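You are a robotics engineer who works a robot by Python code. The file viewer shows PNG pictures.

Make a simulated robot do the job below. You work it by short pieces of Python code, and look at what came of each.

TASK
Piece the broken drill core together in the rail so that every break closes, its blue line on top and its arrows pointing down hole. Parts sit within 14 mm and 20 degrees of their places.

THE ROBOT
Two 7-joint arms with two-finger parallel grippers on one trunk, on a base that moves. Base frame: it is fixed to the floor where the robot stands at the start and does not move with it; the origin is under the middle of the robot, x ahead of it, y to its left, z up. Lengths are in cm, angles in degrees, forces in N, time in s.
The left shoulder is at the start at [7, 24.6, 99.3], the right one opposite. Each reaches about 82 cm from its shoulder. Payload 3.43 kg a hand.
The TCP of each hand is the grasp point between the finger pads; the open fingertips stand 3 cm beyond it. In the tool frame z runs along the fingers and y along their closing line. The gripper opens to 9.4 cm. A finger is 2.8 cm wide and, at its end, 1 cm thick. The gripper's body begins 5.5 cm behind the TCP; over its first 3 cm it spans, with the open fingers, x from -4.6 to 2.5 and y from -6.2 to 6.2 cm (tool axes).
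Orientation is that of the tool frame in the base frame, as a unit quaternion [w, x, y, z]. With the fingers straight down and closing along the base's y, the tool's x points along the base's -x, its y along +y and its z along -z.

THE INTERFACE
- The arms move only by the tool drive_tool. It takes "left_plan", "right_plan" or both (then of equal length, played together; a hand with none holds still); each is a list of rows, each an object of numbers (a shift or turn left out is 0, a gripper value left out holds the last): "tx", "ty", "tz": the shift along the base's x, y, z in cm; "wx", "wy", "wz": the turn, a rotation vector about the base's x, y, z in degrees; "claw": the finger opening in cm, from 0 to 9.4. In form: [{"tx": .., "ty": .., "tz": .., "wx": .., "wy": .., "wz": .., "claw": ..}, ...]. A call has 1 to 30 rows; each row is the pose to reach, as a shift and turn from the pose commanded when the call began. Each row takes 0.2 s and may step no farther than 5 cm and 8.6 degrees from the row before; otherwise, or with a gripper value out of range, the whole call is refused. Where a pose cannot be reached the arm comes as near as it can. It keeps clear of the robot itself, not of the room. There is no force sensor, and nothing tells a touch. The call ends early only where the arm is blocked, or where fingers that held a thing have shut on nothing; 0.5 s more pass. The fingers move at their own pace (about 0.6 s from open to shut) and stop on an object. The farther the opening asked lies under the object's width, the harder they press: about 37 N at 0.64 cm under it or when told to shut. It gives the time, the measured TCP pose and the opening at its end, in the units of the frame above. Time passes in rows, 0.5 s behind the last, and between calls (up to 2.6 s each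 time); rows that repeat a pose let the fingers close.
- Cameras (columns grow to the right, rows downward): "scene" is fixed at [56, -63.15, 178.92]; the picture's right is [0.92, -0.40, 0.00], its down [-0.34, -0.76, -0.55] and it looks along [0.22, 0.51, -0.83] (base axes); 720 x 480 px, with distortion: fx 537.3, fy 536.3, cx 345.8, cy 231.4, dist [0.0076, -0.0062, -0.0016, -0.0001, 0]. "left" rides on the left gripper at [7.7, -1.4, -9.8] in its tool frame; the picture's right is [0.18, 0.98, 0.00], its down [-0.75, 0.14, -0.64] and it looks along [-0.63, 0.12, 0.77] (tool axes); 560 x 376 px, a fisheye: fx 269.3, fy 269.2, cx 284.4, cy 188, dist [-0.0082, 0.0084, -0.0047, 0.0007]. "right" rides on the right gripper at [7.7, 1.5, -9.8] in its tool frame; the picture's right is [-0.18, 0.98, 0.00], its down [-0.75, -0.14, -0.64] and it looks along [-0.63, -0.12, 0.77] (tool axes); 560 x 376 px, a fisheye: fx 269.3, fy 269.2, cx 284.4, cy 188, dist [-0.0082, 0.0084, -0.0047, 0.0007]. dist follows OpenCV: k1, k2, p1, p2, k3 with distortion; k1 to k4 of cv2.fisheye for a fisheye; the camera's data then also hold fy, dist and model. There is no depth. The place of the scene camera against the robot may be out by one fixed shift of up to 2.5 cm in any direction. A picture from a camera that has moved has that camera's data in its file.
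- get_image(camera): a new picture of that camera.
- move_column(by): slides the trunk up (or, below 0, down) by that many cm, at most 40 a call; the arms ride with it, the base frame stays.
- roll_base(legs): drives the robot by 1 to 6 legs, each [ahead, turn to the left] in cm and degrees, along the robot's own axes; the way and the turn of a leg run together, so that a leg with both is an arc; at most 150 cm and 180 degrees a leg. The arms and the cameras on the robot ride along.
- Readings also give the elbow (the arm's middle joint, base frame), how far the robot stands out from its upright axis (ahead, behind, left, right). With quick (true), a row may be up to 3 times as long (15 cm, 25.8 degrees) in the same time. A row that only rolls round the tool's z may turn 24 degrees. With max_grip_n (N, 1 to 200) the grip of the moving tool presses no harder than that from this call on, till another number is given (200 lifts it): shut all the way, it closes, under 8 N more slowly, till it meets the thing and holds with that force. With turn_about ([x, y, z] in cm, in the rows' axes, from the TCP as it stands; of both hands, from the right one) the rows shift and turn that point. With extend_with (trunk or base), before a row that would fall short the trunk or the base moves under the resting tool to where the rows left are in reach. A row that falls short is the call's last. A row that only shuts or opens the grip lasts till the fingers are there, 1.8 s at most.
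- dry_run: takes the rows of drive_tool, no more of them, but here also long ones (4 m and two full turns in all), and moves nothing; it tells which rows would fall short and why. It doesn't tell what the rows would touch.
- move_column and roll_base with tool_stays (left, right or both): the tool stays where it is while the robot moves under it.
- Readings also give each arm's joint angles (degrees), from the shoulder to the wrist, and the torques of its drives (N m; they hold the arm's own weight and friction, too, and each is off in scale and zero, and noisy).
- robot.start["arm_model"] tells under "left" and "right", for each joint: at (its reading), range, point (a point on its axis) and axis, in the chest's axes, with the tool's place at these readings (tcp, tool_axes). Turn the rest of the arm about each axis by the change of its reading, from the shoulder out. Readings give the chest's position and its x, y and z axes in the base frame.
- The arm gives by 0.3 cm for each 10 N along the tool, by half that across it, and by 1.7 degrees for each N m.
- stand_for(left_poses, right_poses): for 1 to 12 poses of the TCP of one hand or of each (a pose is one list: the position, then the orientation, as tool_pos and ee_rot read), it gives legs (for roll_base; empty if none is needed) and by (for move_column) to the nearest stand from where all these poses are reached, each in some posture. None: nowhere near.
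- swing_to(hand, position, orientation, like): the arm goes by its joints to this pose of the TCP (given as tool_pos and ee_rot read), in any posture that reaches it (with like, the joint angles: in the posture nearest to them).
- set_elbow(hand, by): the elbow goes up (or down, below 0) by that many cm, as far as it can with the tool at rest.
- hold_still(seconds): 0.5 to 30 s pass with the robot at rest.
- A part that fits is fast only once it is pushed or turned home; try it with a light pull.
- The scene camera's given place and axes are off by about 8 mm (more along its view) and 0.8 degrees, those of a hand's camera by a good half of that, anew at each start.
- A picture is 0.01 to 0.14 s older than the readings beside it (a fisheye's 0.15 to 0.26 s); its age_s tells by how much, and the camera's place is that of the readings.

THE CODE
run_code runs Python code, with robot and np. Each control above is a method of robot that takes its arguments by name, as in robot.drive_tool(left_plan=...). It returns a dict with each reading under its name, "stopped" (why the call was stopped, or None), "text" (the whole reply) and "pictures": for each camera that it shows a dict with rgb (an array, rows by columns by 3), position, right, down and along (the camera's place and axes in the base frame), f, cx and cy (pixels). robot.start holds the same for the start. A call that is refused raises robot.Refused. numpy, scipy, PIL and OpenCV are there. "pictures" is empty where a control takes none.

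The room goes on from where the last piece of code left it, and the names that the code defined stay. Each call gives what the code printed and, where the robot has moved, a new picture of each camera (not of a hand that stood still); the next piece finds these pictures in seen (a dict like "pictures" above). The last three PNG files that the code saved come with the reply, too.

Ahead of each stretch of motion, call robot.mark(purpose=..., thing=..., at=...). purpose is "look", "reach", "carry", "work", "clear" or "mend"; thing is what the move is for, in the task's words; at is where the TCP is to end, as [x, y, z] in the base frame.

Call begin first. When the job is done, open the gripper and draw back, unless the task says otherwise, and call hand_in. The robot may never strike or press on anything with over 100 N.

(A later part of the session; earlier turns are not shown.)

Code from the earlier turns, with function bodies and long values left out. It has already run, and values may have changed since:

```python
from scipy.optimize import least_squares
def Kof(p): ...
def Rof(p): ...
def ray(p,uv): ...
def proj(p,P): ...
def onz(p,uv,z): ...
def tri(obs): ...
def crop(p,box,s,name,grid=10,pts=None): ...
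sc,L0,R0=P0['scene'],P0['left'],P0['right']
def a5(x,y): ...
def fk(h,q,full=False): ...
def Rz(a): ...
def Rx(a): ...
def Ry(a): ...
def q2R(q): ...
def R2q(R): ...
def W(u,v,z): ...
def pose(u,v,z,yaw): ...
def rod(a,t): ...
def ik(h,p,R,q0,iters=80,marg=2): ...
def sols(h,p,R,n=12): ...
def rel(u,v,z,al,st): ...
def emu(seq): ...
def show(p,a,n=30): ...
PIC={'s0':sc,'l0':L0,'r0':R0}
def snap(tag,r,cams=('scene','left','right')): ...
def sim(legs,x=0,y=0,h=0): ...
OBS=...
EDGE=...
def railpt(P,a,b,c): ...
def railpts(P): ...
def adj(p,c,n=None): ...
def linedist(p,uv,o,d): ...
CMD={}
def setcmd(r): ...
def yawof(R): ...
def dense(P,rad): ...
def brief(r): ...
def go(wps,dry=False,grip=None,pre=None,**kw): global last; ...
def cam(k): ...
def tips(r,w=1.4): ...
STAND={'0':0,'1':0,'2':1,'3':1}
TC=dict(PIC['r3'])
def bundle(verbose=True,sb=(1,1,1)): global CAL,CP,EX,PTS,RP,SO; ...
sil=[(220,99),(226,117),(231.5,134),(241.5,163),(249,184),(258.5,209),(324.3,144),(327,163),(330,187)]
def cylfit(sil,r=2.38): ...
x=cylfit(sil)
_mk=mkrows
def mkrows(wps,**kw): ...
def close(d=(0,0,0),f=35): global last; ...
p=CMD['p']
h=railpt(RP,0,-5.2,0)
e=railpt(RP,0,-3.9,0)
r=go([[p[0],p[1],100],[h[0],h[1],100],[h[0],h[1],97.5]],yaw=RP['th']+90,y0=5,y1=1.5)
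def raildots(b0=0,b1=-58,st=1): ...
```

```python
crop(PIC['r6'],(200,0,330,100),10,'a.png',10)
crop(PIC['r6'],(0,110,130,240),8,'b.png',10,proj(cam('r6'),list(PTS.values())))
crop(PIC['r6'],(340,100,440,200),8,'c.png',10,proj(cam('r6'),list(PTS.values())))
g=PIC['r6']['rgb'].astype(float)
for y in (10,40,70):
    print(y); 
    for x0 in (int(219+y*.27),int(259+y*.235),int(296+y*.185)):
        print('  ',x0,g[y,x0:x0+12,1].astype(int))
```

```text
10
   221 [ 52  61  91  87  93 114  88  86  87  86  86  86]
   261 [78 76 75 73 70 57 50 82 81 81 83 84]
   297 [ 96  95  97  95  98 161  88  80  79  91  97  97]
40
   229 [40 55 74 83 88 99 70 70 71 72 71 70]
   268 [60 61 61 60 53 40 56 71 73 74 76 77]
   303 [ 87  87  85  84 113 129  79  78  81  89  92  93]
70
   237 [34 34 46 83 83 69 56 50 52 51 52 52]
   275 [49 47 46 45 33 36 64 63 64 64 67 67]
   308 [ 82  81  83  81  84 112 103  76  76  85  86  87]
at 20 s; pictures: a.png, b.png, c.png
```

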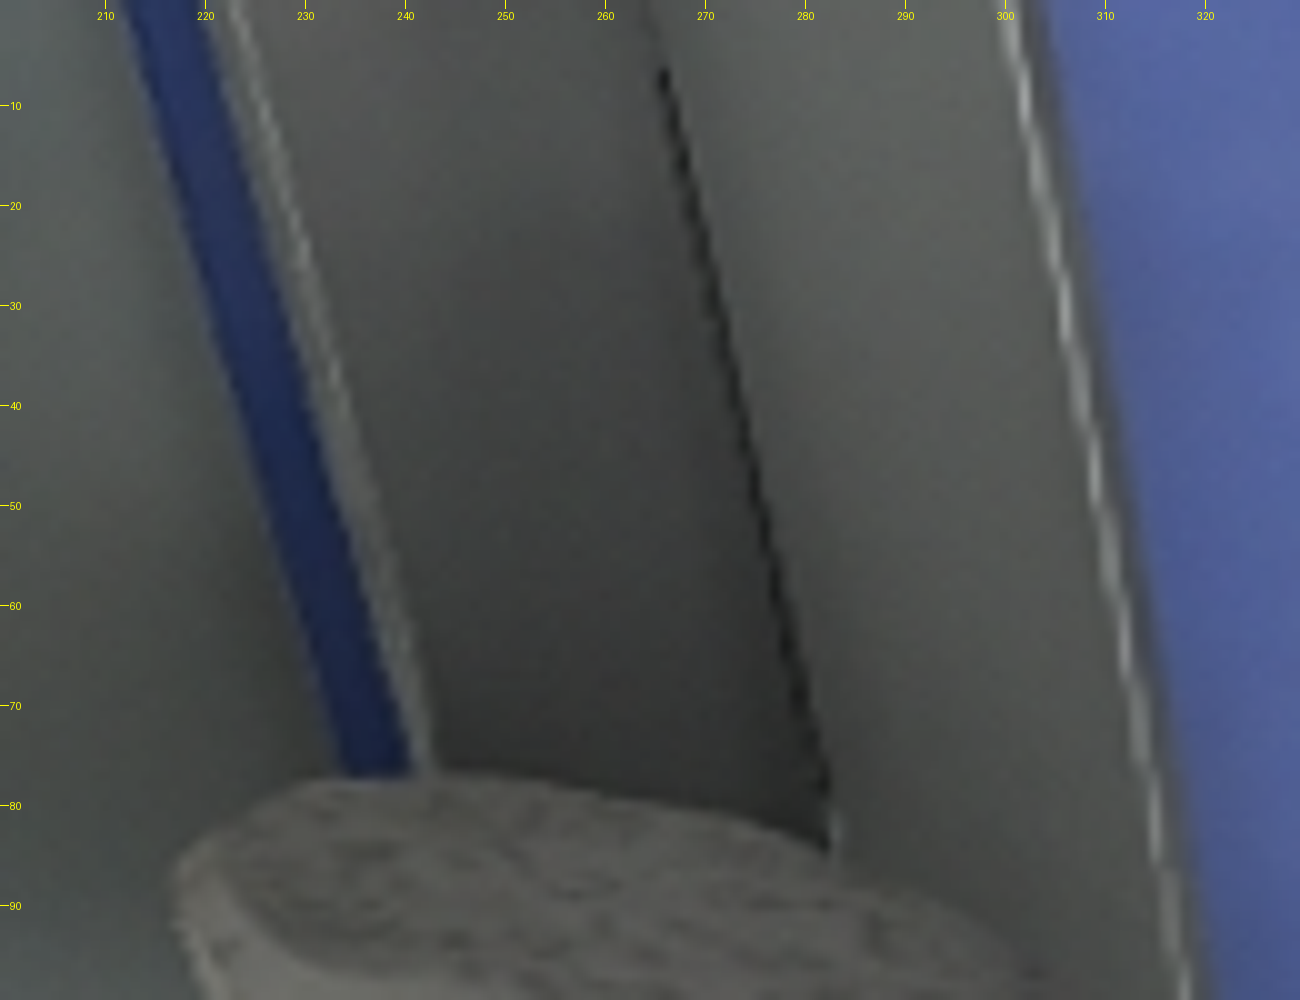

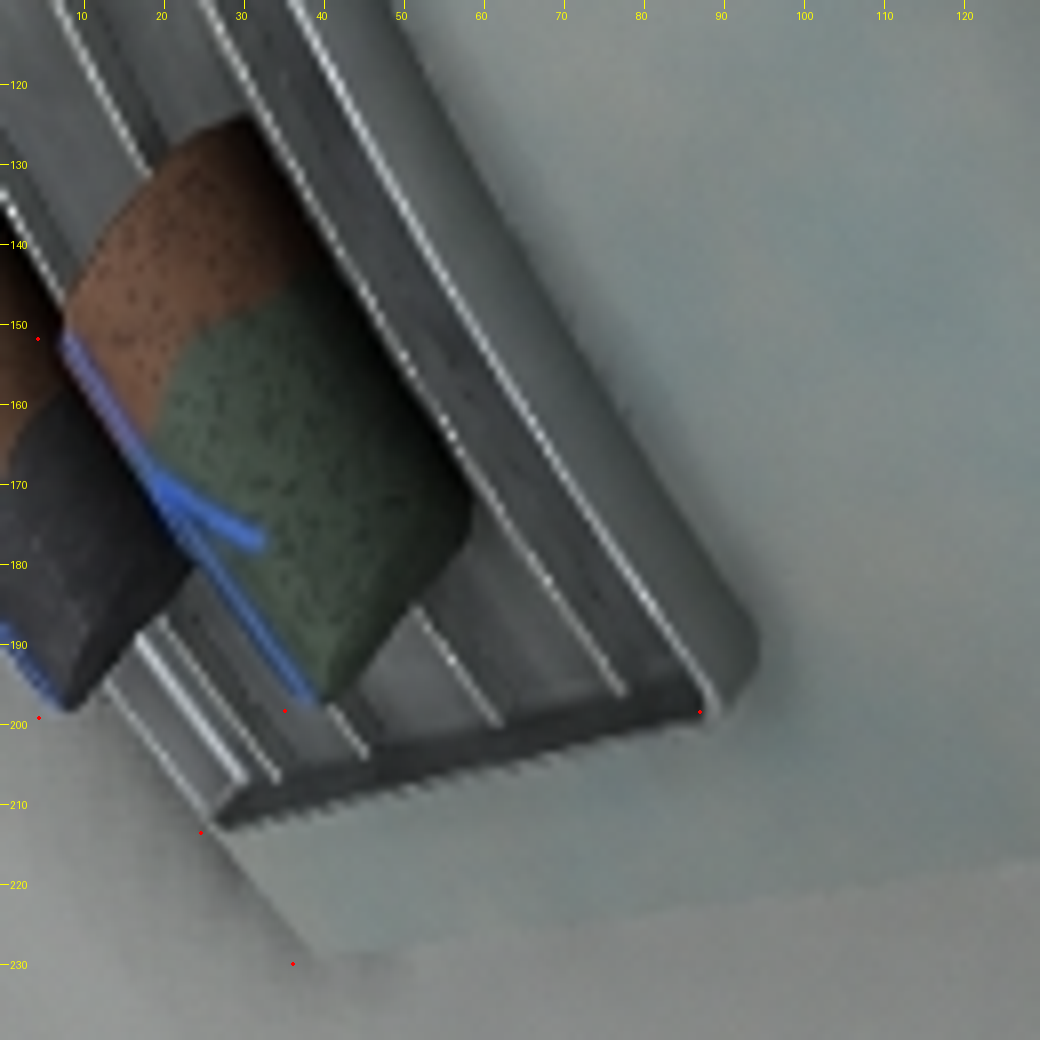

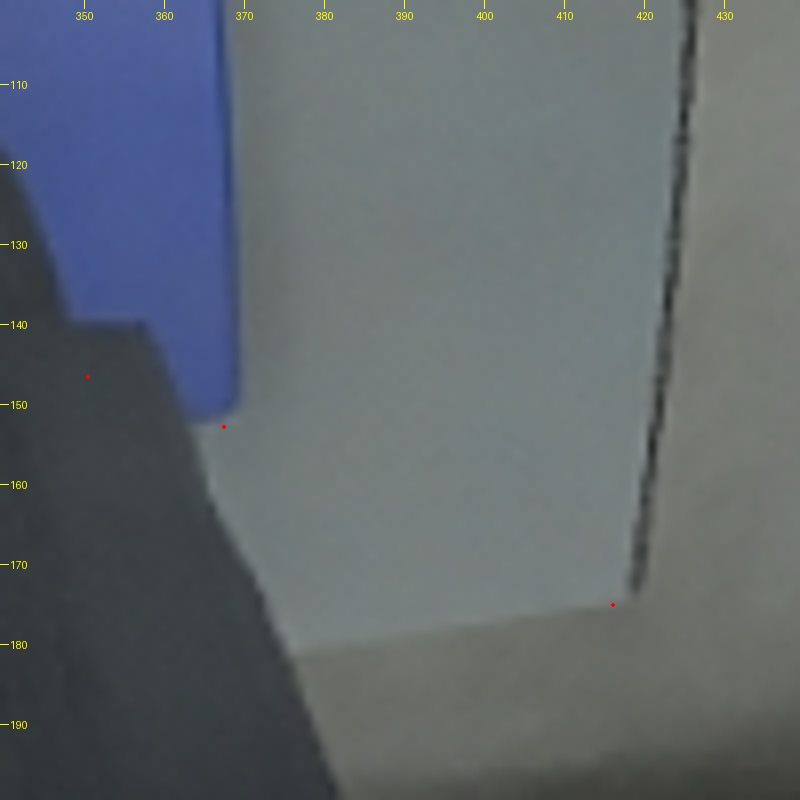

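```python
EDGE+=[('Vf','r6',(225.8,10)),('Vf','r6',(233.6,40)),('Vf','r6',(241.4,70)),('Vb','r6',(266.6,10)),('Vb','r6',(273.1,40)),('Vb','r6',(279.6,70)),('Vn','r6',(302.05,10)),('Vn','r6',(307.6,40)),('Vn','r6',(313.4,70)),('Vn','r6',(318.3,99))]
OBS['plate_un']['r6']=(369.4,151.3); OBS['tablecorner']['r6']=(418.5,174.2); OBS['A0']['r6']=(38.3,197.3); OBS['A1']['r6']=(7.2,151.2); OBS['B1']['r6']=(7,198.2)
OBS['tray_un']['r6']=(89.3,199); OBS['tray_uf']['r6']=(26.2,213.5)
OBS.pop('tablefar'); OBS['tablefar']=dict(r2=(308,211.5),l1=(277,244),r6=(39,229))
bundle(True,sb=(.05,.05,.05))
def torail(p): return Rz(-RP['th'])@(np.array(p)-[RP['x'],RP['y'],0])
def tcp_of(k):
    tc=adj(TC,CAL['r']); c=cam(k); Rt=Rof(c)@Rof(tc).T; return c['position']-Rt@tc['position'],Rt
t,Rt=tcp_of('r6'); print(t,torail(t),yawof(Rt),torail(CMD['p']))
print('core centre z',RP['z']+RP['vb']+2.38/np.sin(np.arctan2(RP['vw'],RP['vh']-RP['vb'])),RP['z']+RP['vh']-RP['vw']+2.38*2**.5)
x=cylfit(sil)
print(onz(adj(TC,CAL['r']),[(268.3,121.5),(295,224)],x[1]-2.41))
```

```text
cost 70.0887687236783 400 153
{'s': array([-0.26,  0.93,  1.85, -0.01,  0.44,  0.05]), 'l': array([ 0.9 , -0.2 ,  0.13,  0.22, -0.17,  0.15]), 'r': array([ 0.19,  0.16, -0.62,  0.02, -0.61,  0.34])}
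sd r [0.04 0.12 0.14 0.14 0.11 0.09] SO [[0.0, -0.01, -0.01], [0.0, 0.0, 0.0]] EX [ 1.42  3.   -0.    2.4 ]
{'x': (68.94, 0.07), 'y': (14.08, 0.09), 'th': (5.63, 0.13), 'z': (86.17, 0.2), 'L': (58.37, 0.13), 'sh': (4.87, 0.06), 'vb': (0.98, 0.15), 'vw': (2.42, 0.02), 'vh': (3.25, 0.09)}
l0 [-0.03  0.03  0.03 -0.03 -0.01 -0.01]
l1 [ 0.02 -0.   -0.05  0.02  0.04 -0.01]
r0 [-0.01 -0.03  0.   -0.03  0.03 -0.07]
r1 [ 0.02 -0.02 -0.04 -0.16  0.01  0.  ]
r2 [-0.09  0.04  0.02  0.1   0.08  0.1 ]
r3 [ 0.01 -0.05  0.02 -0.03  0.    0.06]
r4 [ 0.    0.04 -0.08  0.02  0.   -0.01]
r6 [ 0.07 -0.    0.1   0.03 -0.08 -0.08]
tablecorner [55.37 19.12 85.46] [57.06 13.23 85.46] [0.1  0.11 0.21]
tray_un [95.54 17.49 87.24] [96.85  7.41 87.24] [0.13 0.11 0.21]
tray_dn [101.21 -39.49  87.22] [ 96.53 -49.86  87.22] [0.14 0.15 0.21]
tray_uf [115.04  19.52  87.27] [116.45   7.38  87.27] [0.17 0.14 0.21]
tray_df [120.68 -37.53  87.25] [116.09 -49.94  87.25] [0.18 0.15 0.21]
A0 [101.24  13.97  90.58] [102.14   3.31  90.58] [0.11 0.1  0.19]
A1 [101.88   6.68  90.62] [102.02  -4.01  90.62] [0.11 0.09 0.19]
B0 [111.68   4.25  90.61] [111.52  -7.45  90.61] [0.11 0.09 0.19]
B1 [110.68  13.47  90.59] [111.48   1.83  90.59] [0.13 0.11 0.19]
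C0 [103.23  -6.95  90.61] [101.94 -17.7   90.61] [0.08 0.09 0.18]
C1 [102.58  -0.14  90.61] [102.   -10.86  90.61] [0.06 0.08 0.18]
E0 [103.88 -13.7   90.61] [101.88 -24.48  90.61] [0.08 0.1  0.18]
E1 [104.58 -20.95  90.62] [101.82 -31.77  90.62] [0.12 0.13 0.19]
F0 [114.4  -23.43  90.58] [111.32 -35.26  90.58] [0.15 0.14 0.19]
F1 [115.08 -30.74  90.6 ] [111.23 -42.6   90.6 ] [0.14 0.13 0.19]
G0 [105.86 -33.66  90.61] [101.76 -44.54  90.61] [0.13 0.13 0.19]
G1 [105.33 -27.85  90.6 ] [101.84 -38.7   90.6 ] [0.12 0.12 0.19]
D1 [112.69  -5.61  90.59] [111.49 -17.36  90.59] [0.09 0.1  0.18]
Ca [102.78  -2.63  90.61] [101.94 -13.36  90.61] [0.07 0.09 0.19]
tablefar [119.06  25.49  85.46] [121.07  12.91  85.46] [0.24 0.17 0.21]
res s0 tray_dn [ 0.24 -1.51]
[69.59  9.02 97.51] [ 0.16 -5.1  97.51] 95.62119174688837 [ 0.14 -5.18 97.5 ]
core centre z 90.40998394115336 90.36306057540357
y -0.10 z 2.49 yaw -0.04 pitch 0.12 [-0.01 -0.01  0.01  0.01  0.01 -0.01 -0.01  0.    0.01  0.  ]
[[ 3.07 -0.07  0.08]
 [-3.46 -0.05  0.08]]
at 20 s; pictures: none, as the robot has not moved
```

```python
def RL(a,b,z): q=railpt(RP,a,b,0); q[2]=z; return q
r=go([RL(0,-5.0,93.05),RL(0,-3.85,92.95)],v=1.3,rad=.9,acc=.5)
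snap('7',r,('scene','right')); STAND['7']=1
crop(PIC['r7'],(170,0,420,240),5,'a.png',10,proj(cam('r7'),raildots()))
```

```text
t 21.5 stopped None pos [69.36, 10.32, 92.99] cmd [69.32 10.25 92.95] yaw 95.51 tilt [ 0. -0.] gap 4.67 
  q [112.9, 30.6, 62.9, 121.2, -57.2, -79.9, 46.4] tq [14.42, -0.11, 8.43, -1.99, -0.07, 0.26, -0.02] elbow [81.9, -18.44, 124.4] chest [34.6, -6.29, 115.22]
at 21 s; pictures: scene, right, a.png
```

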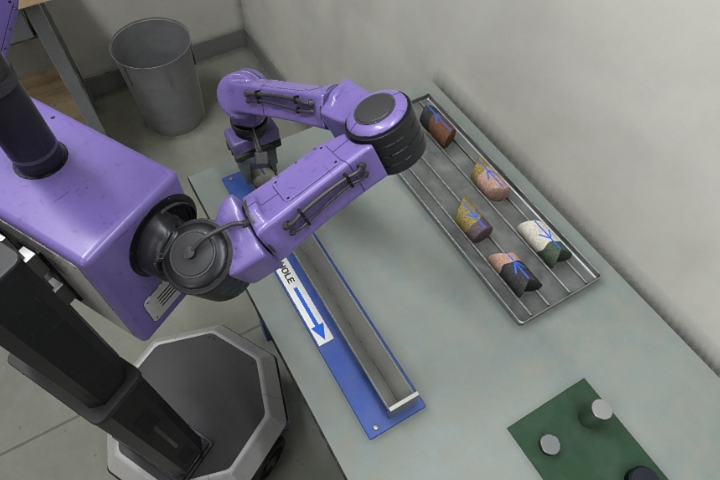

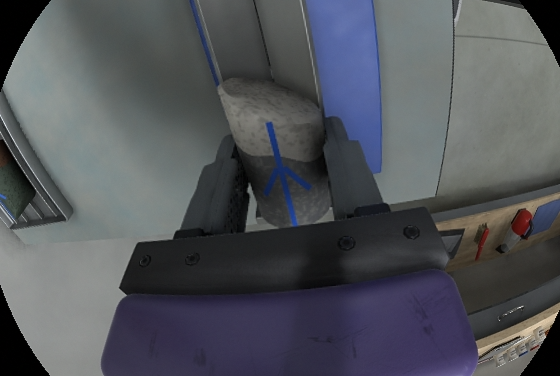

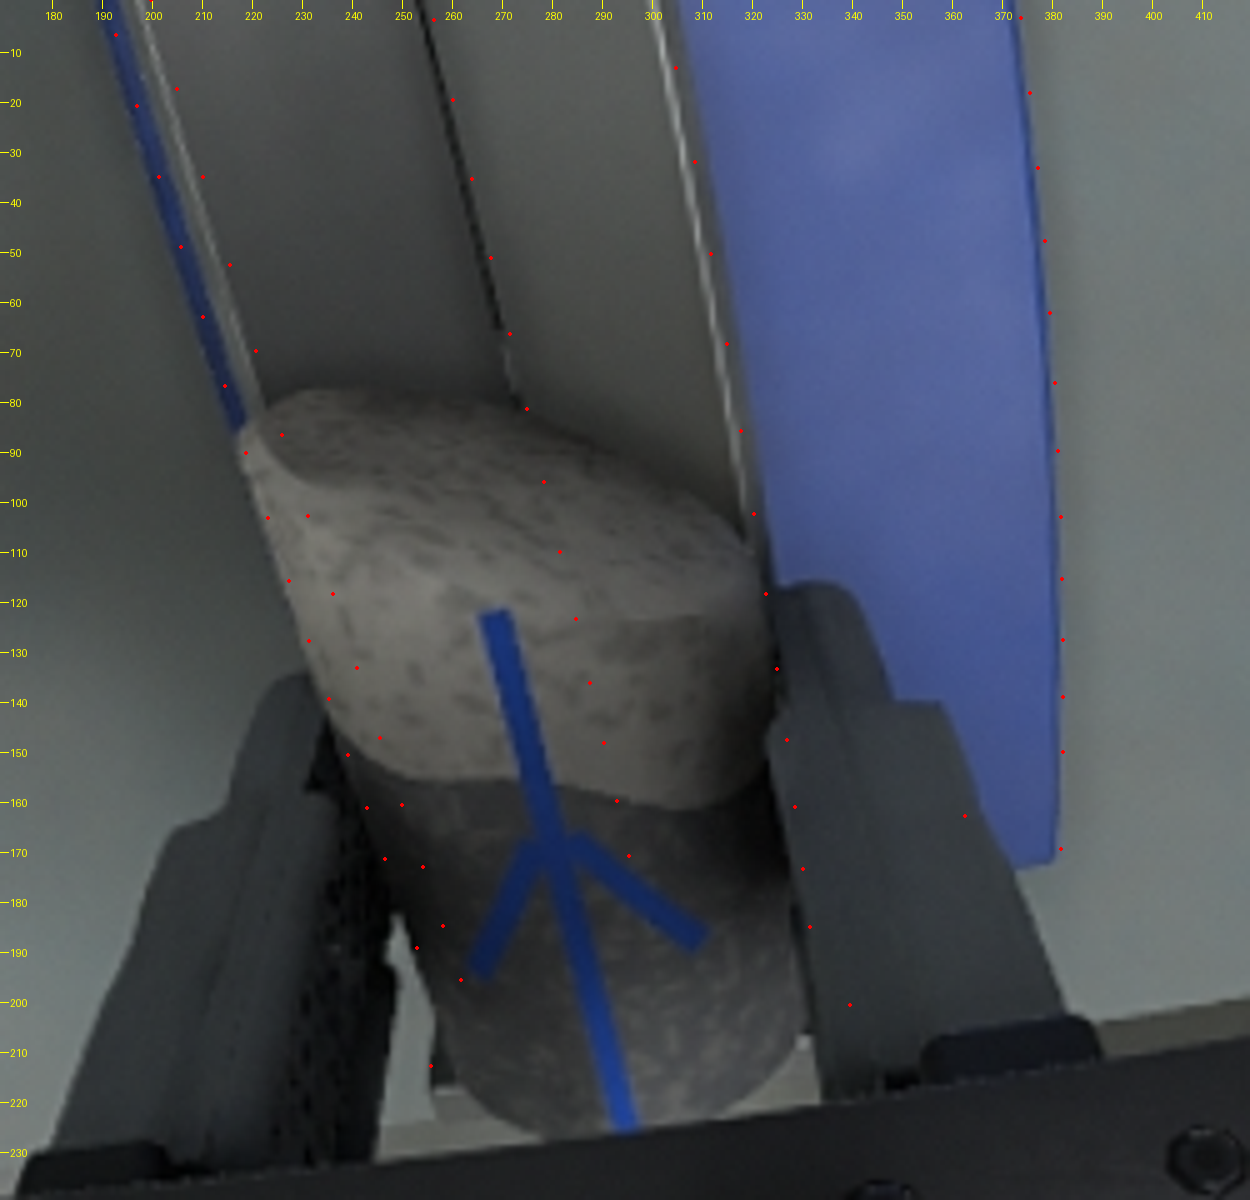

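```python
def ridge(k,pred,rows,sign=1,win=5):
    g=PIC[k]['rgb'][:,:,1].astype(float); out=[]; pred=pred[np.argsort(pred[:,1])]
    for y in rows:
        x0=int(round(np.interp(y,pred[:,1],pred[:,0]))); xs=np.arange(x0-win,x0+win+1)
        s=sign*(2*g[y,xs]-g[y,xs-2]-g[y,xs+2]); i=int(np.argmax(s[1:-1]))+1
        if s[i]>14: out.append((xs[i]+.5*(s[i-1]-s[i+1])/(s[i-1]-2*s[i]+s[i+1]),y))
    return out
def railfit(k,rows=range(2,72,4)):
    c=cam(k); t,Rt=tcp_of(k); b=torail(t)[1]; bs=np.arange(b-11,b+3,.5); tc=adj(TC,CAL['r'])
    E={e:ridge(k,proj(c,[railpt(RP,a,bb,cc) for bb in bs]),rows,sg) for e,a,cc,sg in(('n',-RP['vw'],RP['vh'],1),('f',RP['vw'],RP['vh'],1),('b',0,RP['vb'],-1))}
    def f(x):
        return [linedist(tc,uv,np.array([0,x[0]+{'n':1,'f':-1,'b':0}[e]*RP['vw'],x[1]+(e=='b')*2.35]),np.array([1,x[2],0])) for e in E for uv in E[e]]
    s=least_squares(f,[0,3.5,0],loss='soft_l1',f_scale=.3)
    print('rail in tool: y %.2f edge z %.2f seat z %.2f yaw %.2f'%(s.x[0],s.x[1],s.x[1]-1.0,np.degrees(s.x[2])),'rms',np.std(s.fun).round(2),{e:len(v) for e,v in E.items()}); return s.x,E
x,E=railfit('r7')
tc=adj(TC,CAL['r'])
print('stop',onz(tc,[(256,216.7)],x[1]-(RP['sh']-RP['vh'])),'plate',onz(tc,[(380.3,172)],x[1]+RP['vh']),RP['pe'],RP['pn'],RP['sw'])
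crop(PIC['s7'],(215,120,315,210),10,'a.png',10)
crop(PIC['r7'],(240,180,340,240),12,'b.png',10,proj(tc,[[-3.9,2.38*np.cos(a),2.49+2.38*np.sin(a)] for a in np.arange(0,6.28,.1)]))
```

```text
rail in tool: y -0.10 edge z 3.48 seat z 2.48 yaw 0.01 rms 0.26 {'n': 18, 'f': 18, 'b': 18}
stop [[-4.21 -2.73  1.86]] plate [[-5.99  6.84  6.73]] 1.898814717654545 -6.9520640797306505 2.7238602038340654
at 21 s; pictures: a.png, b.png
```

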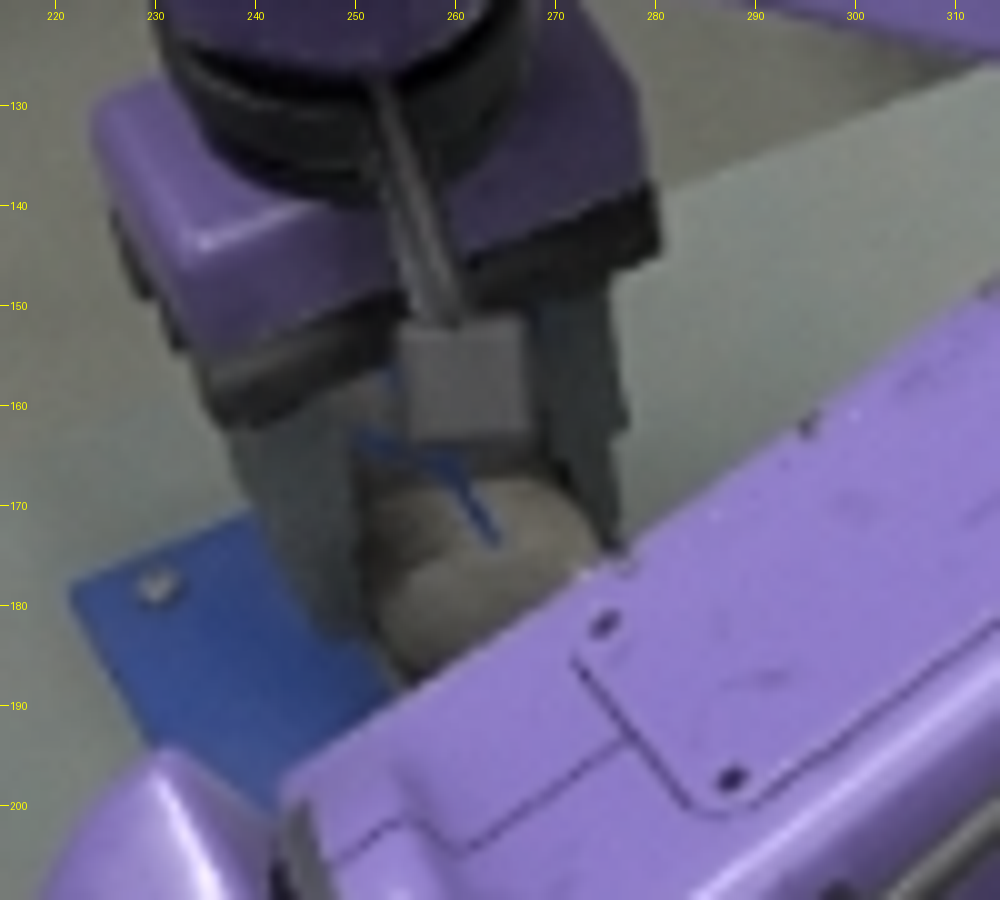

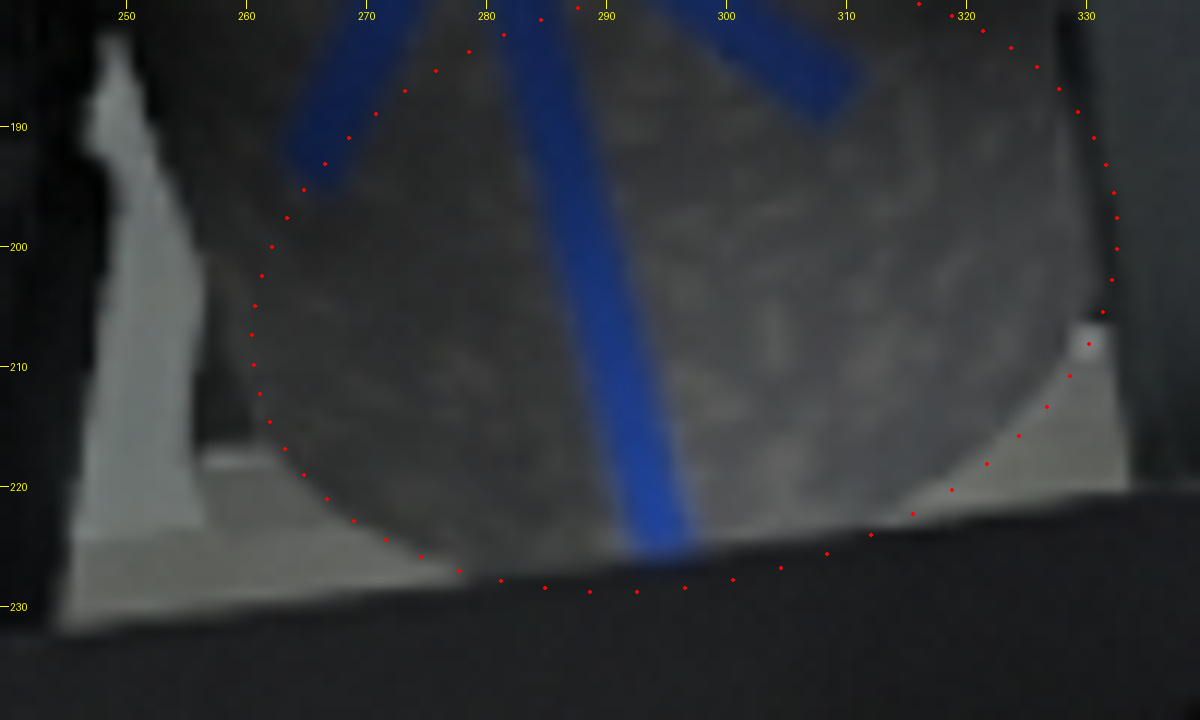

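```python
def gp(k,s=0):
    d=PTS[k+'1']-PTS[k+'0']; q=(PTS[k+'0']+PTS[k+'1'])/2+d/np.linalg.norm(d)*s; q[2]=90.7; return q
def up(p,z): return np.array([p[0],p[1],z])
pF=gp('F',.7); print(pF)
go([up(CMD['p'],100),up(pF,99),pF],yaw=95.55,dry=True)
go([up(CMD['p'],100),up(pF,99),pF+[.6,0,0]],yaw=95.55,dry=True)
def shoulder(r): return np.array(r['chest position'])+np.array(r['chest axes']).T@[6.99,-24.62,0]
print(shoulder(last),np.linalg.norm(pF+[0,0,19]-shoulder(last)))
crop(sc,(480,205,585,305),12,'a.png',10)
```

```text
[114.8  -27.78  90.7 ]
19 every row is in reach
19 every row is in reach
[ 54.51 -22.37 115.21] 60.78784918559252
at 21 s; pictures: scene, a.png
```

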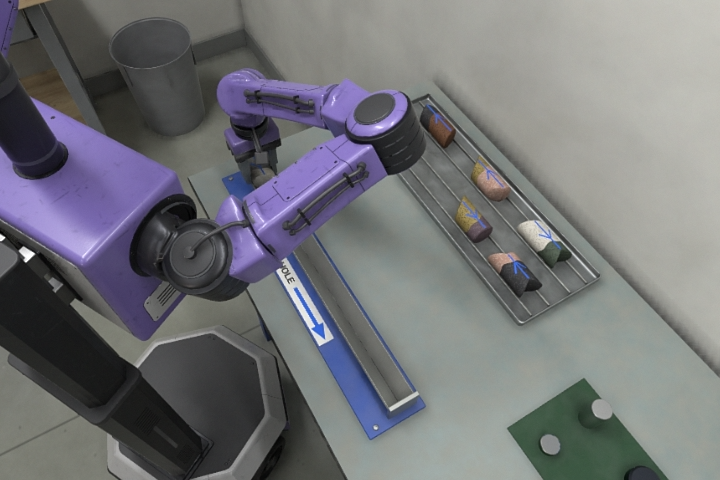

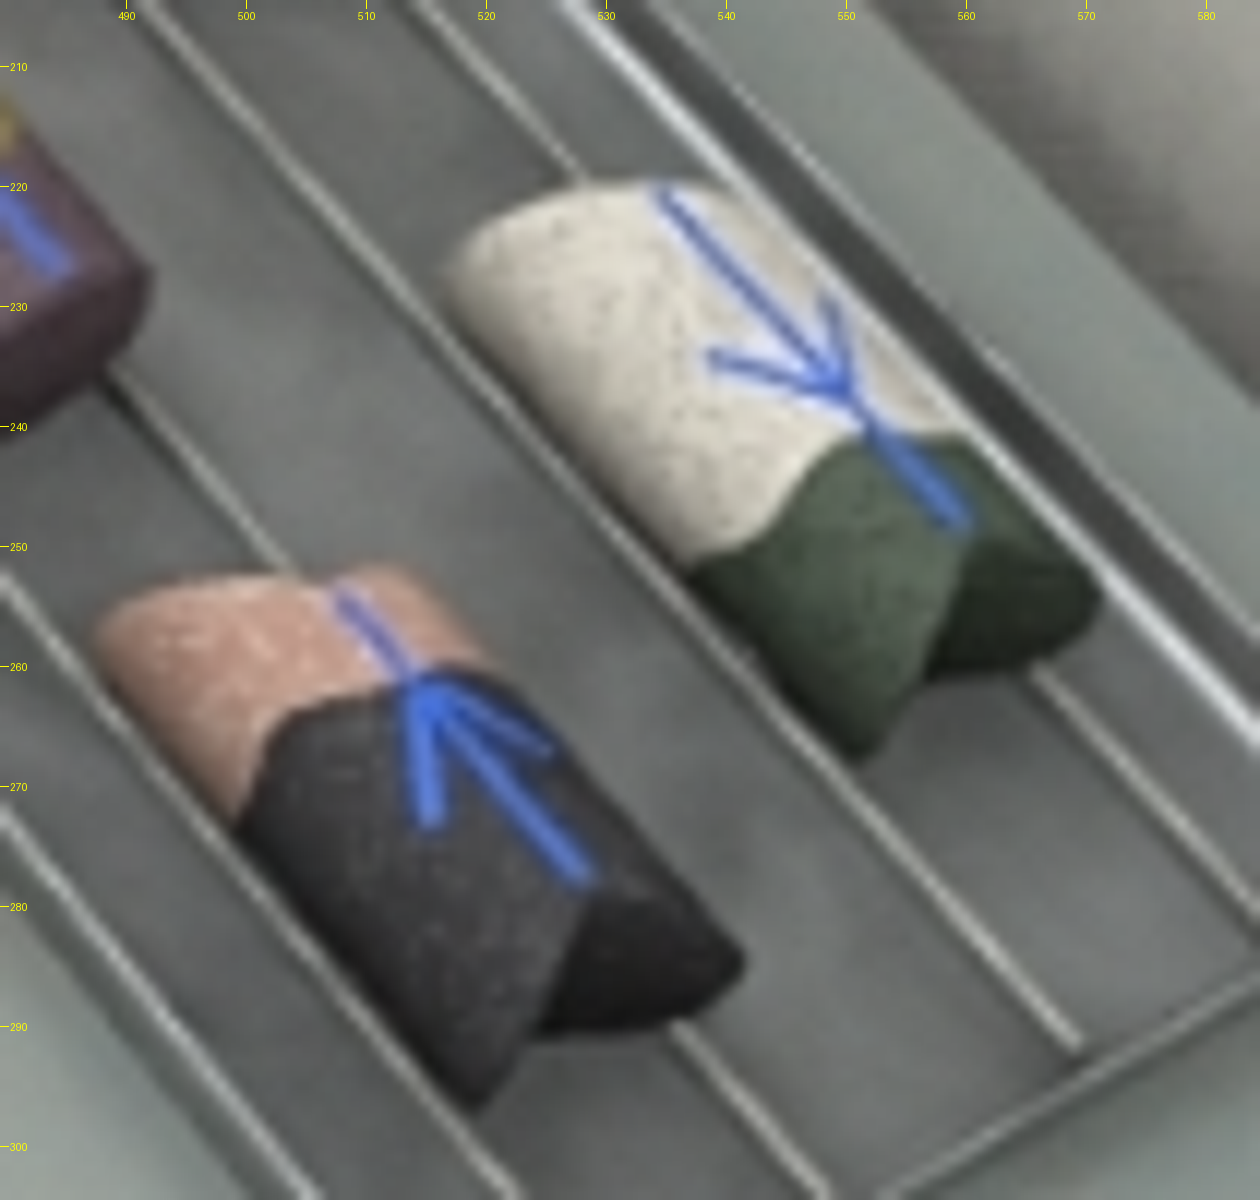

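```python
def L3(p): return [round(float(a),2) for a in p]
def release(d=(0,0,0),claw=6.8):
    global last
    d=Rz(RP['th'])@np.array(d,float); b=dict(zip(('tx','ty','tz'),L3(d)))
    rows=([dict(b),dict(b)] if np.any(d) else [])+[dict(b,claw=claw)]
    r=robot.drive_tool(right_plan=rows); CMD['p']=CMD['p']+d; last=r; brief(r); return r
r=release((0.02,.25,0))
snap('8',r,('scene','right')); STAND['8']=1
x,E=railfit('r8')
crop(PIC['r8'],(200,65,400,235),6,'a.png',10)
```

```text
t 22.6 stopped None pos [69.31, 10.58, 92.96] cmd [69.31 10.5  92.95] yaw 95.59 tilt [ 0. -0.] gap 6.76 
  q [112.7, 30.0, 62.9, 120.5, -57.1, -79.9, 46.1] tq [13.77, 0.93, 8.07, -1.45, -0.05, 0.04, -0.03] elbow [81.99, -17.85, 124.25] chest [34.62, -6.29, 115.22]
rail in tool: y -0.05 edge z 3.36 seat z 2.36 yaw 0.13 rms 0.47 {'n': 18, 'f': 18, 'b': 18}
at 23 s; pictures: scene, right, a.png
```

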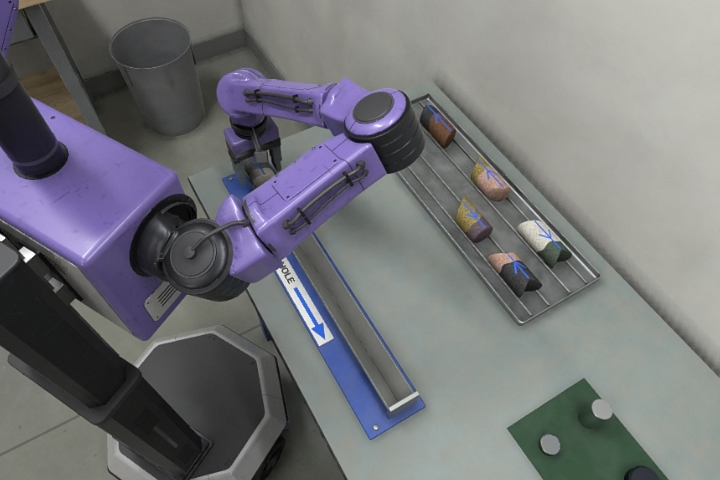

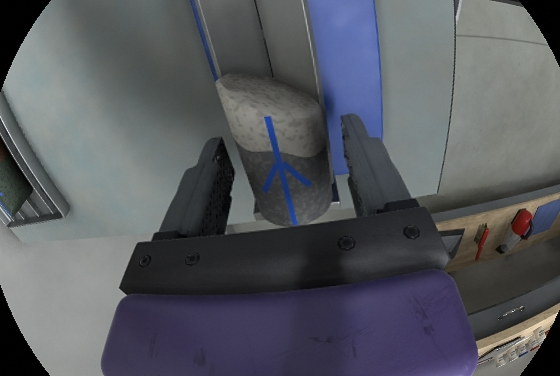

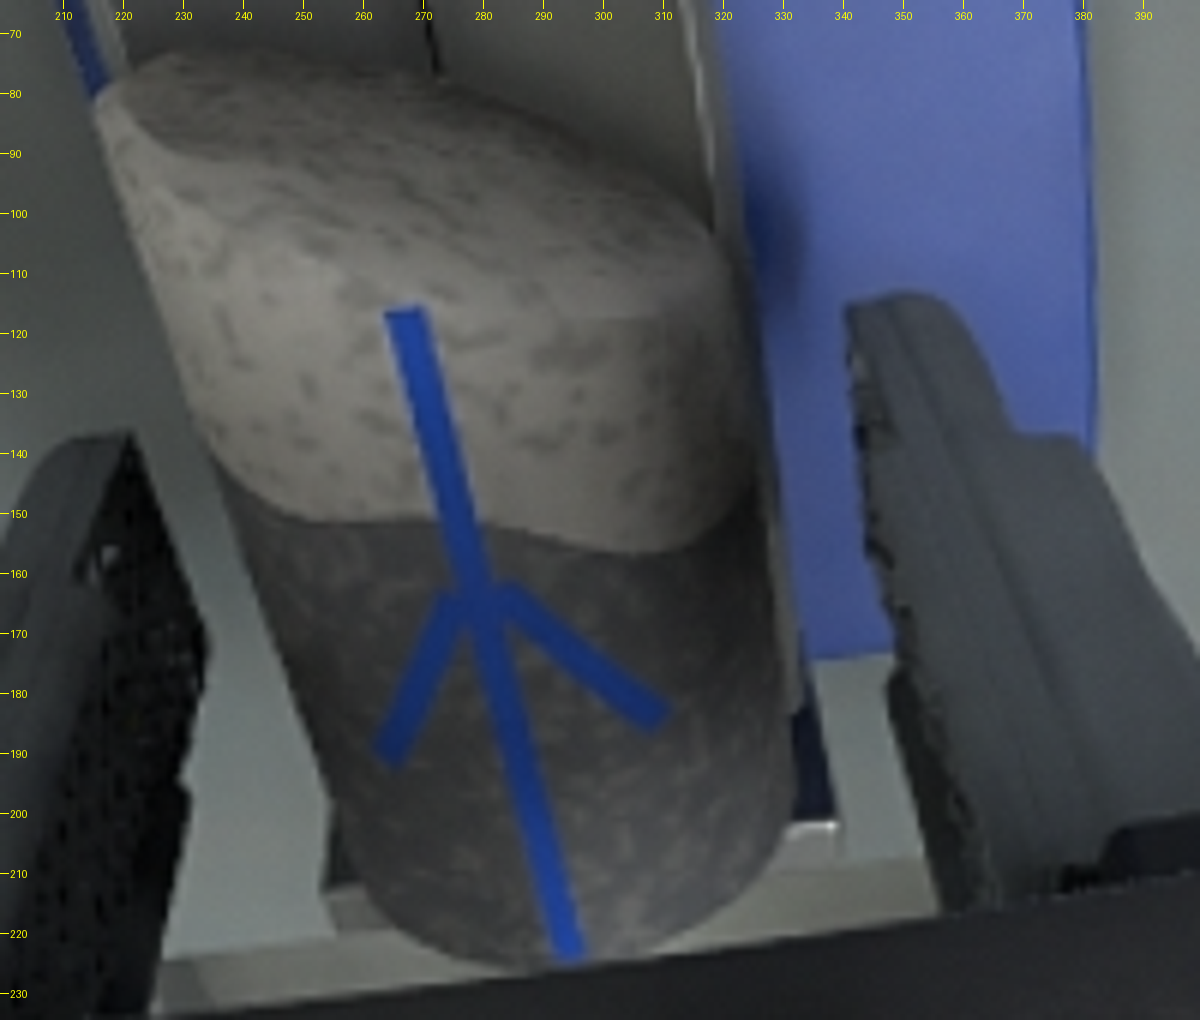

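```python
ZT=RP['z']+RP['vh']+1.0+2.41
print('C line end',torail(onz(cam('r8'),[(266.6,115.7)],ZT)[0]),ZT)
robot.mark(purpose='reach',thing='white-green core piece',at=L3(pF))
r=go([up(CMD['p'],100),up(pF,99),pF],yaw=95.55,acc=1.2,rad=4.5)
snap('9',r,('scene','right')); STAND['9']=1
def toolview(k,name='a.png',z=2.45,box=(190,45,390,235),extra=None):
    tc=adj(TC,CAL['r']); pts=[]
    for x in np.arange(-5,6.1,1):
        c=np.array([0,z])-tc['position'][1:]; d=np.linalg.norm(c); a0=np.arctan2(-c[1],-c[0]); da=np.arccos(2.38/d)
        pts+=[[x,2.38*np.cos(a0+s*da),z+2.38*np.sin(a0+s*da)] for s in(1,-1)]+[[x,0,z-2.41]]
    pp=proj(tc,pts)
    if extra is not None: pp=np.r_[pp,proj(cam(k),extra)]
    crop(PIC[k],box,6,name,10,pp)
toolview('r9')
```

```text
C line end [ 0.06 -6.88 92.83] 92.83110653849029
t 27.1 stopped None pos [114.93, -27.67, 90.65] cmd [114.8  -27.78  90.7 ] yaw 95.59 tilt [-0.16 -0.01] gap 6.76 
  q [95.2, 59.3, 62.7, 38.5, -42.3, -93.5, -55.8] tq [15.72, -0.84, 5.26, -2.55, -0.12, 0.06, 0.0] elbow [82.11, -31.76, 115.71] chest [34.64, -6.33, 115.43]
at 27 s; pictures: scene, right, a.png
```

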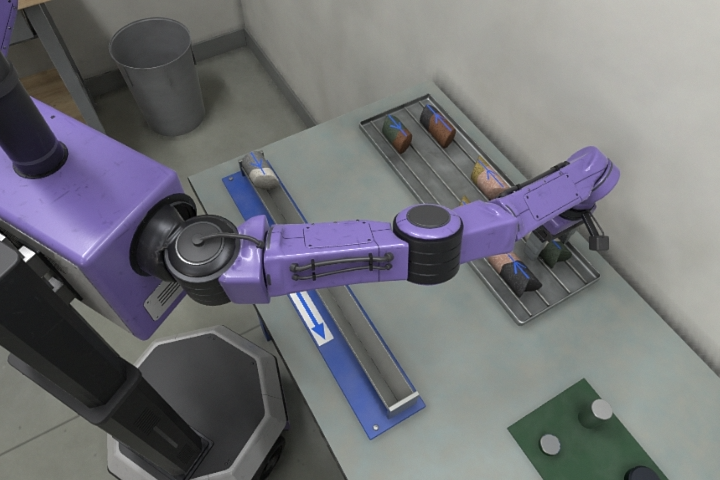

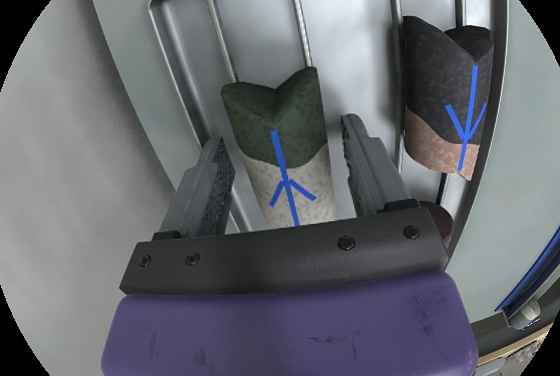

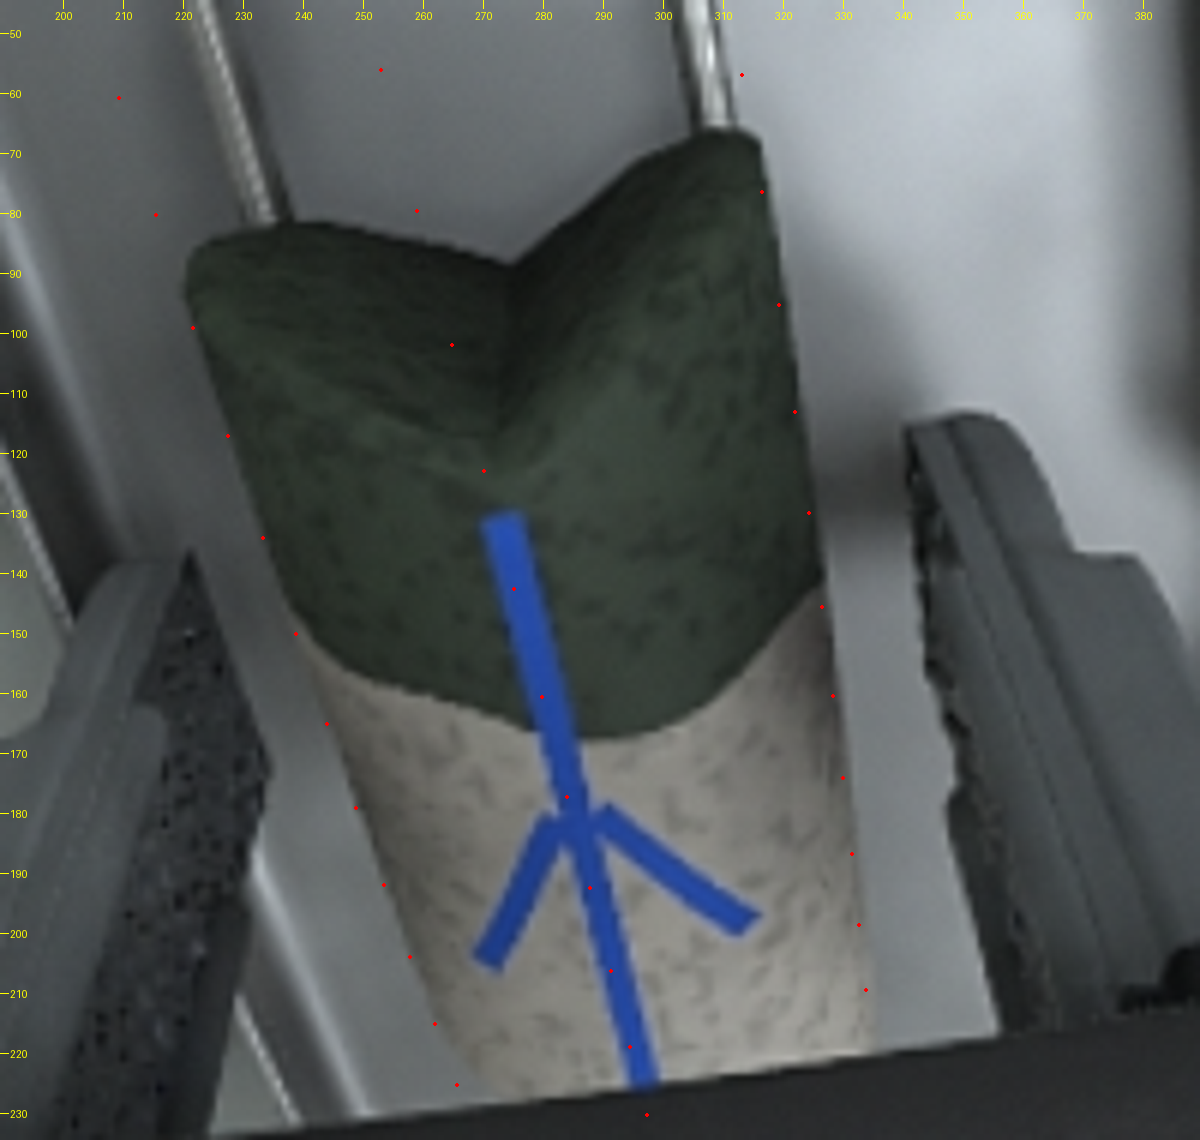

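```python
x=cylfit([(222,100),(227.7,117),(233.7,134),(244.3,165),(254,192),(262.5,215),(317.3,76.5),(320.2,95),(325.2,130),(329.3,160.5),(333.8,198.5)])
xl=onz(adj(TC,CAL['r']),[(272.7,130),(296.7,224)],x[1]-2.41); print(xl)
LEN={k:float(np.linalg.norm(PTS[k+'1']-PTS[k+'0'])) for k in 'ABCEFG'}; print(LEN)
bF=-6.88-.25-(LEN['F']-xl[0,0]); print(bF)
r=close()
assert 4.4<r['right_finger_gap']<4.9
robot.mark(purpose='carry',thing='white-green core piece',at=L3(RL(0,bF,92.95)))
r=go([up(CMD['p'],100),RL(0,bF-1.6,100),RL(0,bF-1.6,93.3)],yaw=95.6,acc=1.0,rad=4)
snap('10',r,('scene','right')); STAND['10']=1
x,E=railfit('r10',range(2,62,4)); toolview('r10')
```

```text
y 0.05 z 2.37 yaw -0.21 pitch -0.02 [ 0.    0.   -0.01  0.    0.   -0.    0.    0.   -0.01 -0.    0.   -0.  ]
[[ 2.68  0.05 -0.04]
 [-3.36  0.06 -0.04]]
{'A': 7.3159206143538915, 'B': 9.278055743486957, 'C': 6.837680554457618, 'E': 7.290187516037087, 'F': 7.342634887151545, 'G': 5.836301250955473}
-11.787946282582915
t 28.0 stopped None pos [114.91, -27.68, 90.65] cmd [114.8  -27.78  90.7 ] yaw 95.51 tilt [ 0. -0.] gap 4.66 
  q [95.3, 59.4, 62.6, 38.7, -42.3, -93.4, -55.7] tq [15.36, -1.96, 5.39, -2.7, -0.03, -0.07, 0.01] elbow [82.11, -31.76, 115.71] chest [34.63, -6.33, 115.43]
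t 32.2 stopped None pos [70.28, 0.83, 93.57] cmd [70.25  0.76 93.3 ] yaw 95.51 tilt [-0.08 -0.08] gap 4.66 
  q [115.2, 51.7, 60.0, 137.9, -61.6, -86.1, 46.3] tq [11.89, -1.44, 8.16, -1.14, -0.09, 0.07, -0.06] elbow [81.69, -28.74, 122.54] chest [34.66, -6.3, 115.38]
rail in tool: y -0.05 edge z 4.24 seat z 3.24 yaw 0.16 rms 0.58 {'n': 15, 'f': 15, 'b': 15}
at 32 s; pictures: scene, right, a.png
```

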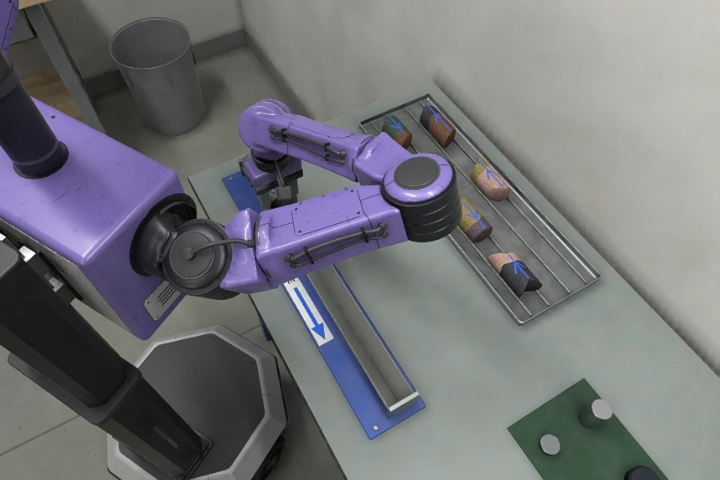

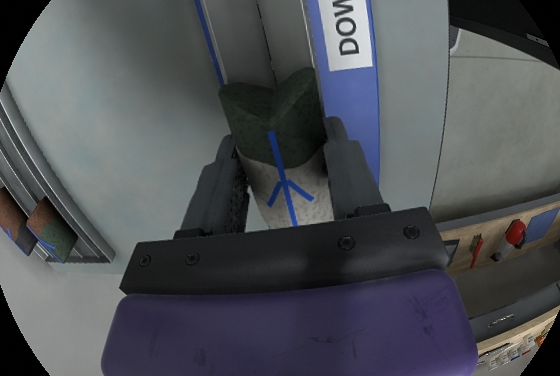

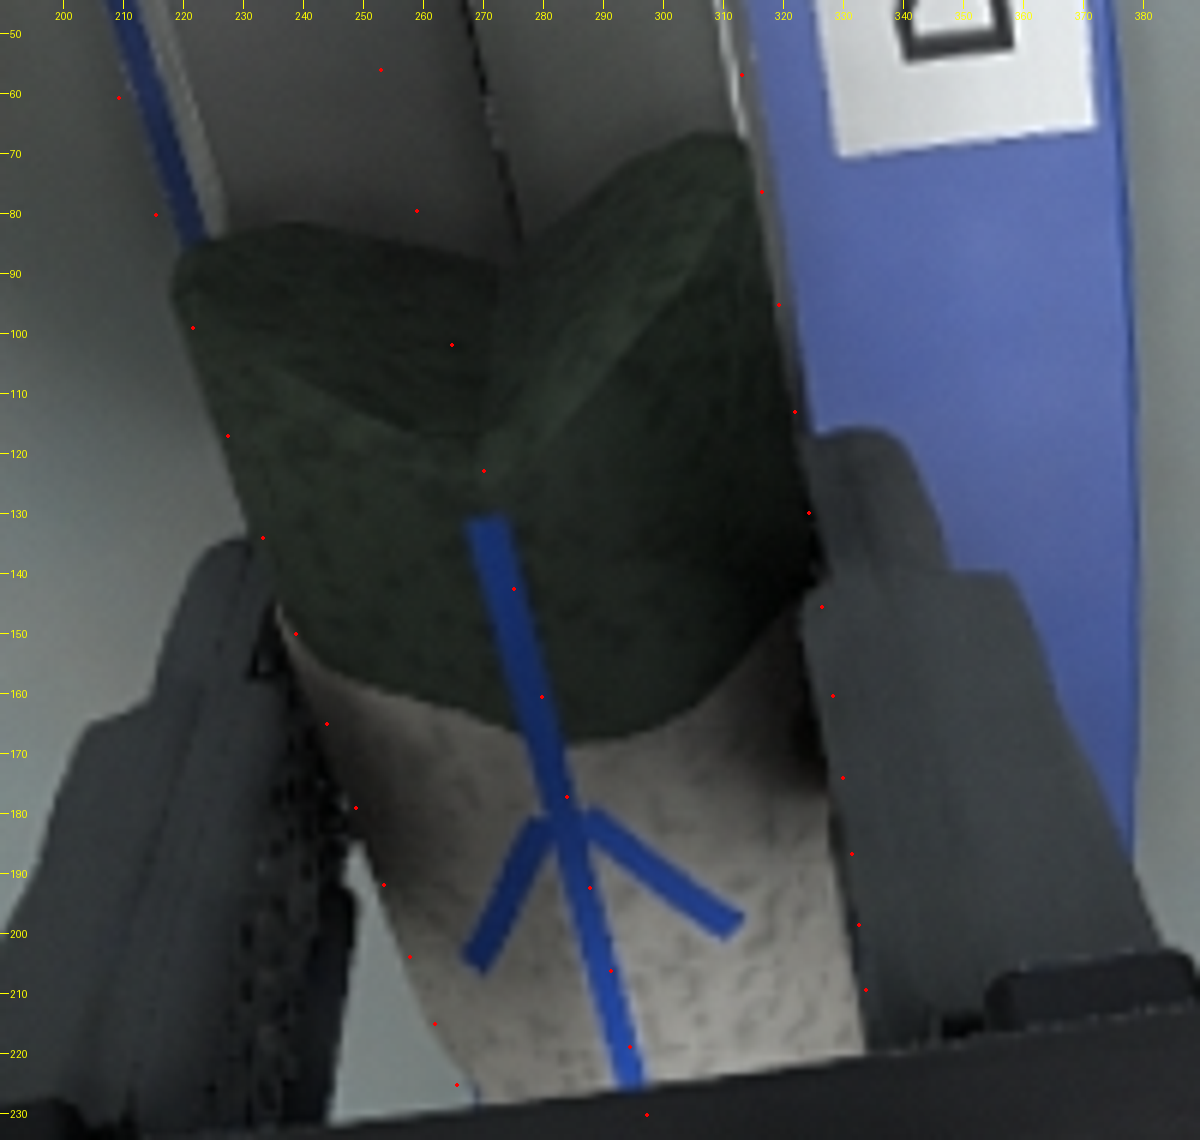

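```python
tc=adj(TC,CAL['r']); print(onz(tc,[(329,71),(372.3,66)],4.15+RP['vh']),RP['l0'],RP['lf'],RP['ln'], torail(tcp_of('r10')[0]))
c=torail(CMD['p'])
r=go([RL(-.03,c[1]+.2,c[2]-.62),RL(-.03,bF+.1,c[2]-.68)],v=.6,rad=.4,acc=.4)
snap('11',r,('scene','right')); STAND['11']=1
x,E=railfit('r11',range(2,62,4)); toolview('r11')
```

```text
[[2.71 3.57 7.4 ]
 [2.71 6.59 7.4 ]] -16.099671124818805 -3.5194538905497117 -6.5965939812255625 [  0.04 -13.28  93.38]
t 34.0 stopped None pos [70.08, 2.01, 93.01] cmd [70.06  2.45 92.62] yaw 95.43 tilt [ 0.18 -0.32] gap 4.66 
  q [114.2, 47.7, 60.3, 135.5, -61.8, -84.8, 47.1] tq [11.09, -3.52, 9.5, -2.78, -1.08, 2.2, 0.0] elbow [82.47, -26.95, 122.56] chest [34.61, -6.55, 115.37]
rail in tool: y -0.19 edge z 3.52 seat z 2.52 yaw 0.20 rms 0.16 {'n': 15, 'f': 15, 'b': 14}
at 34 s; pictures: scene, right, left, a.png
```

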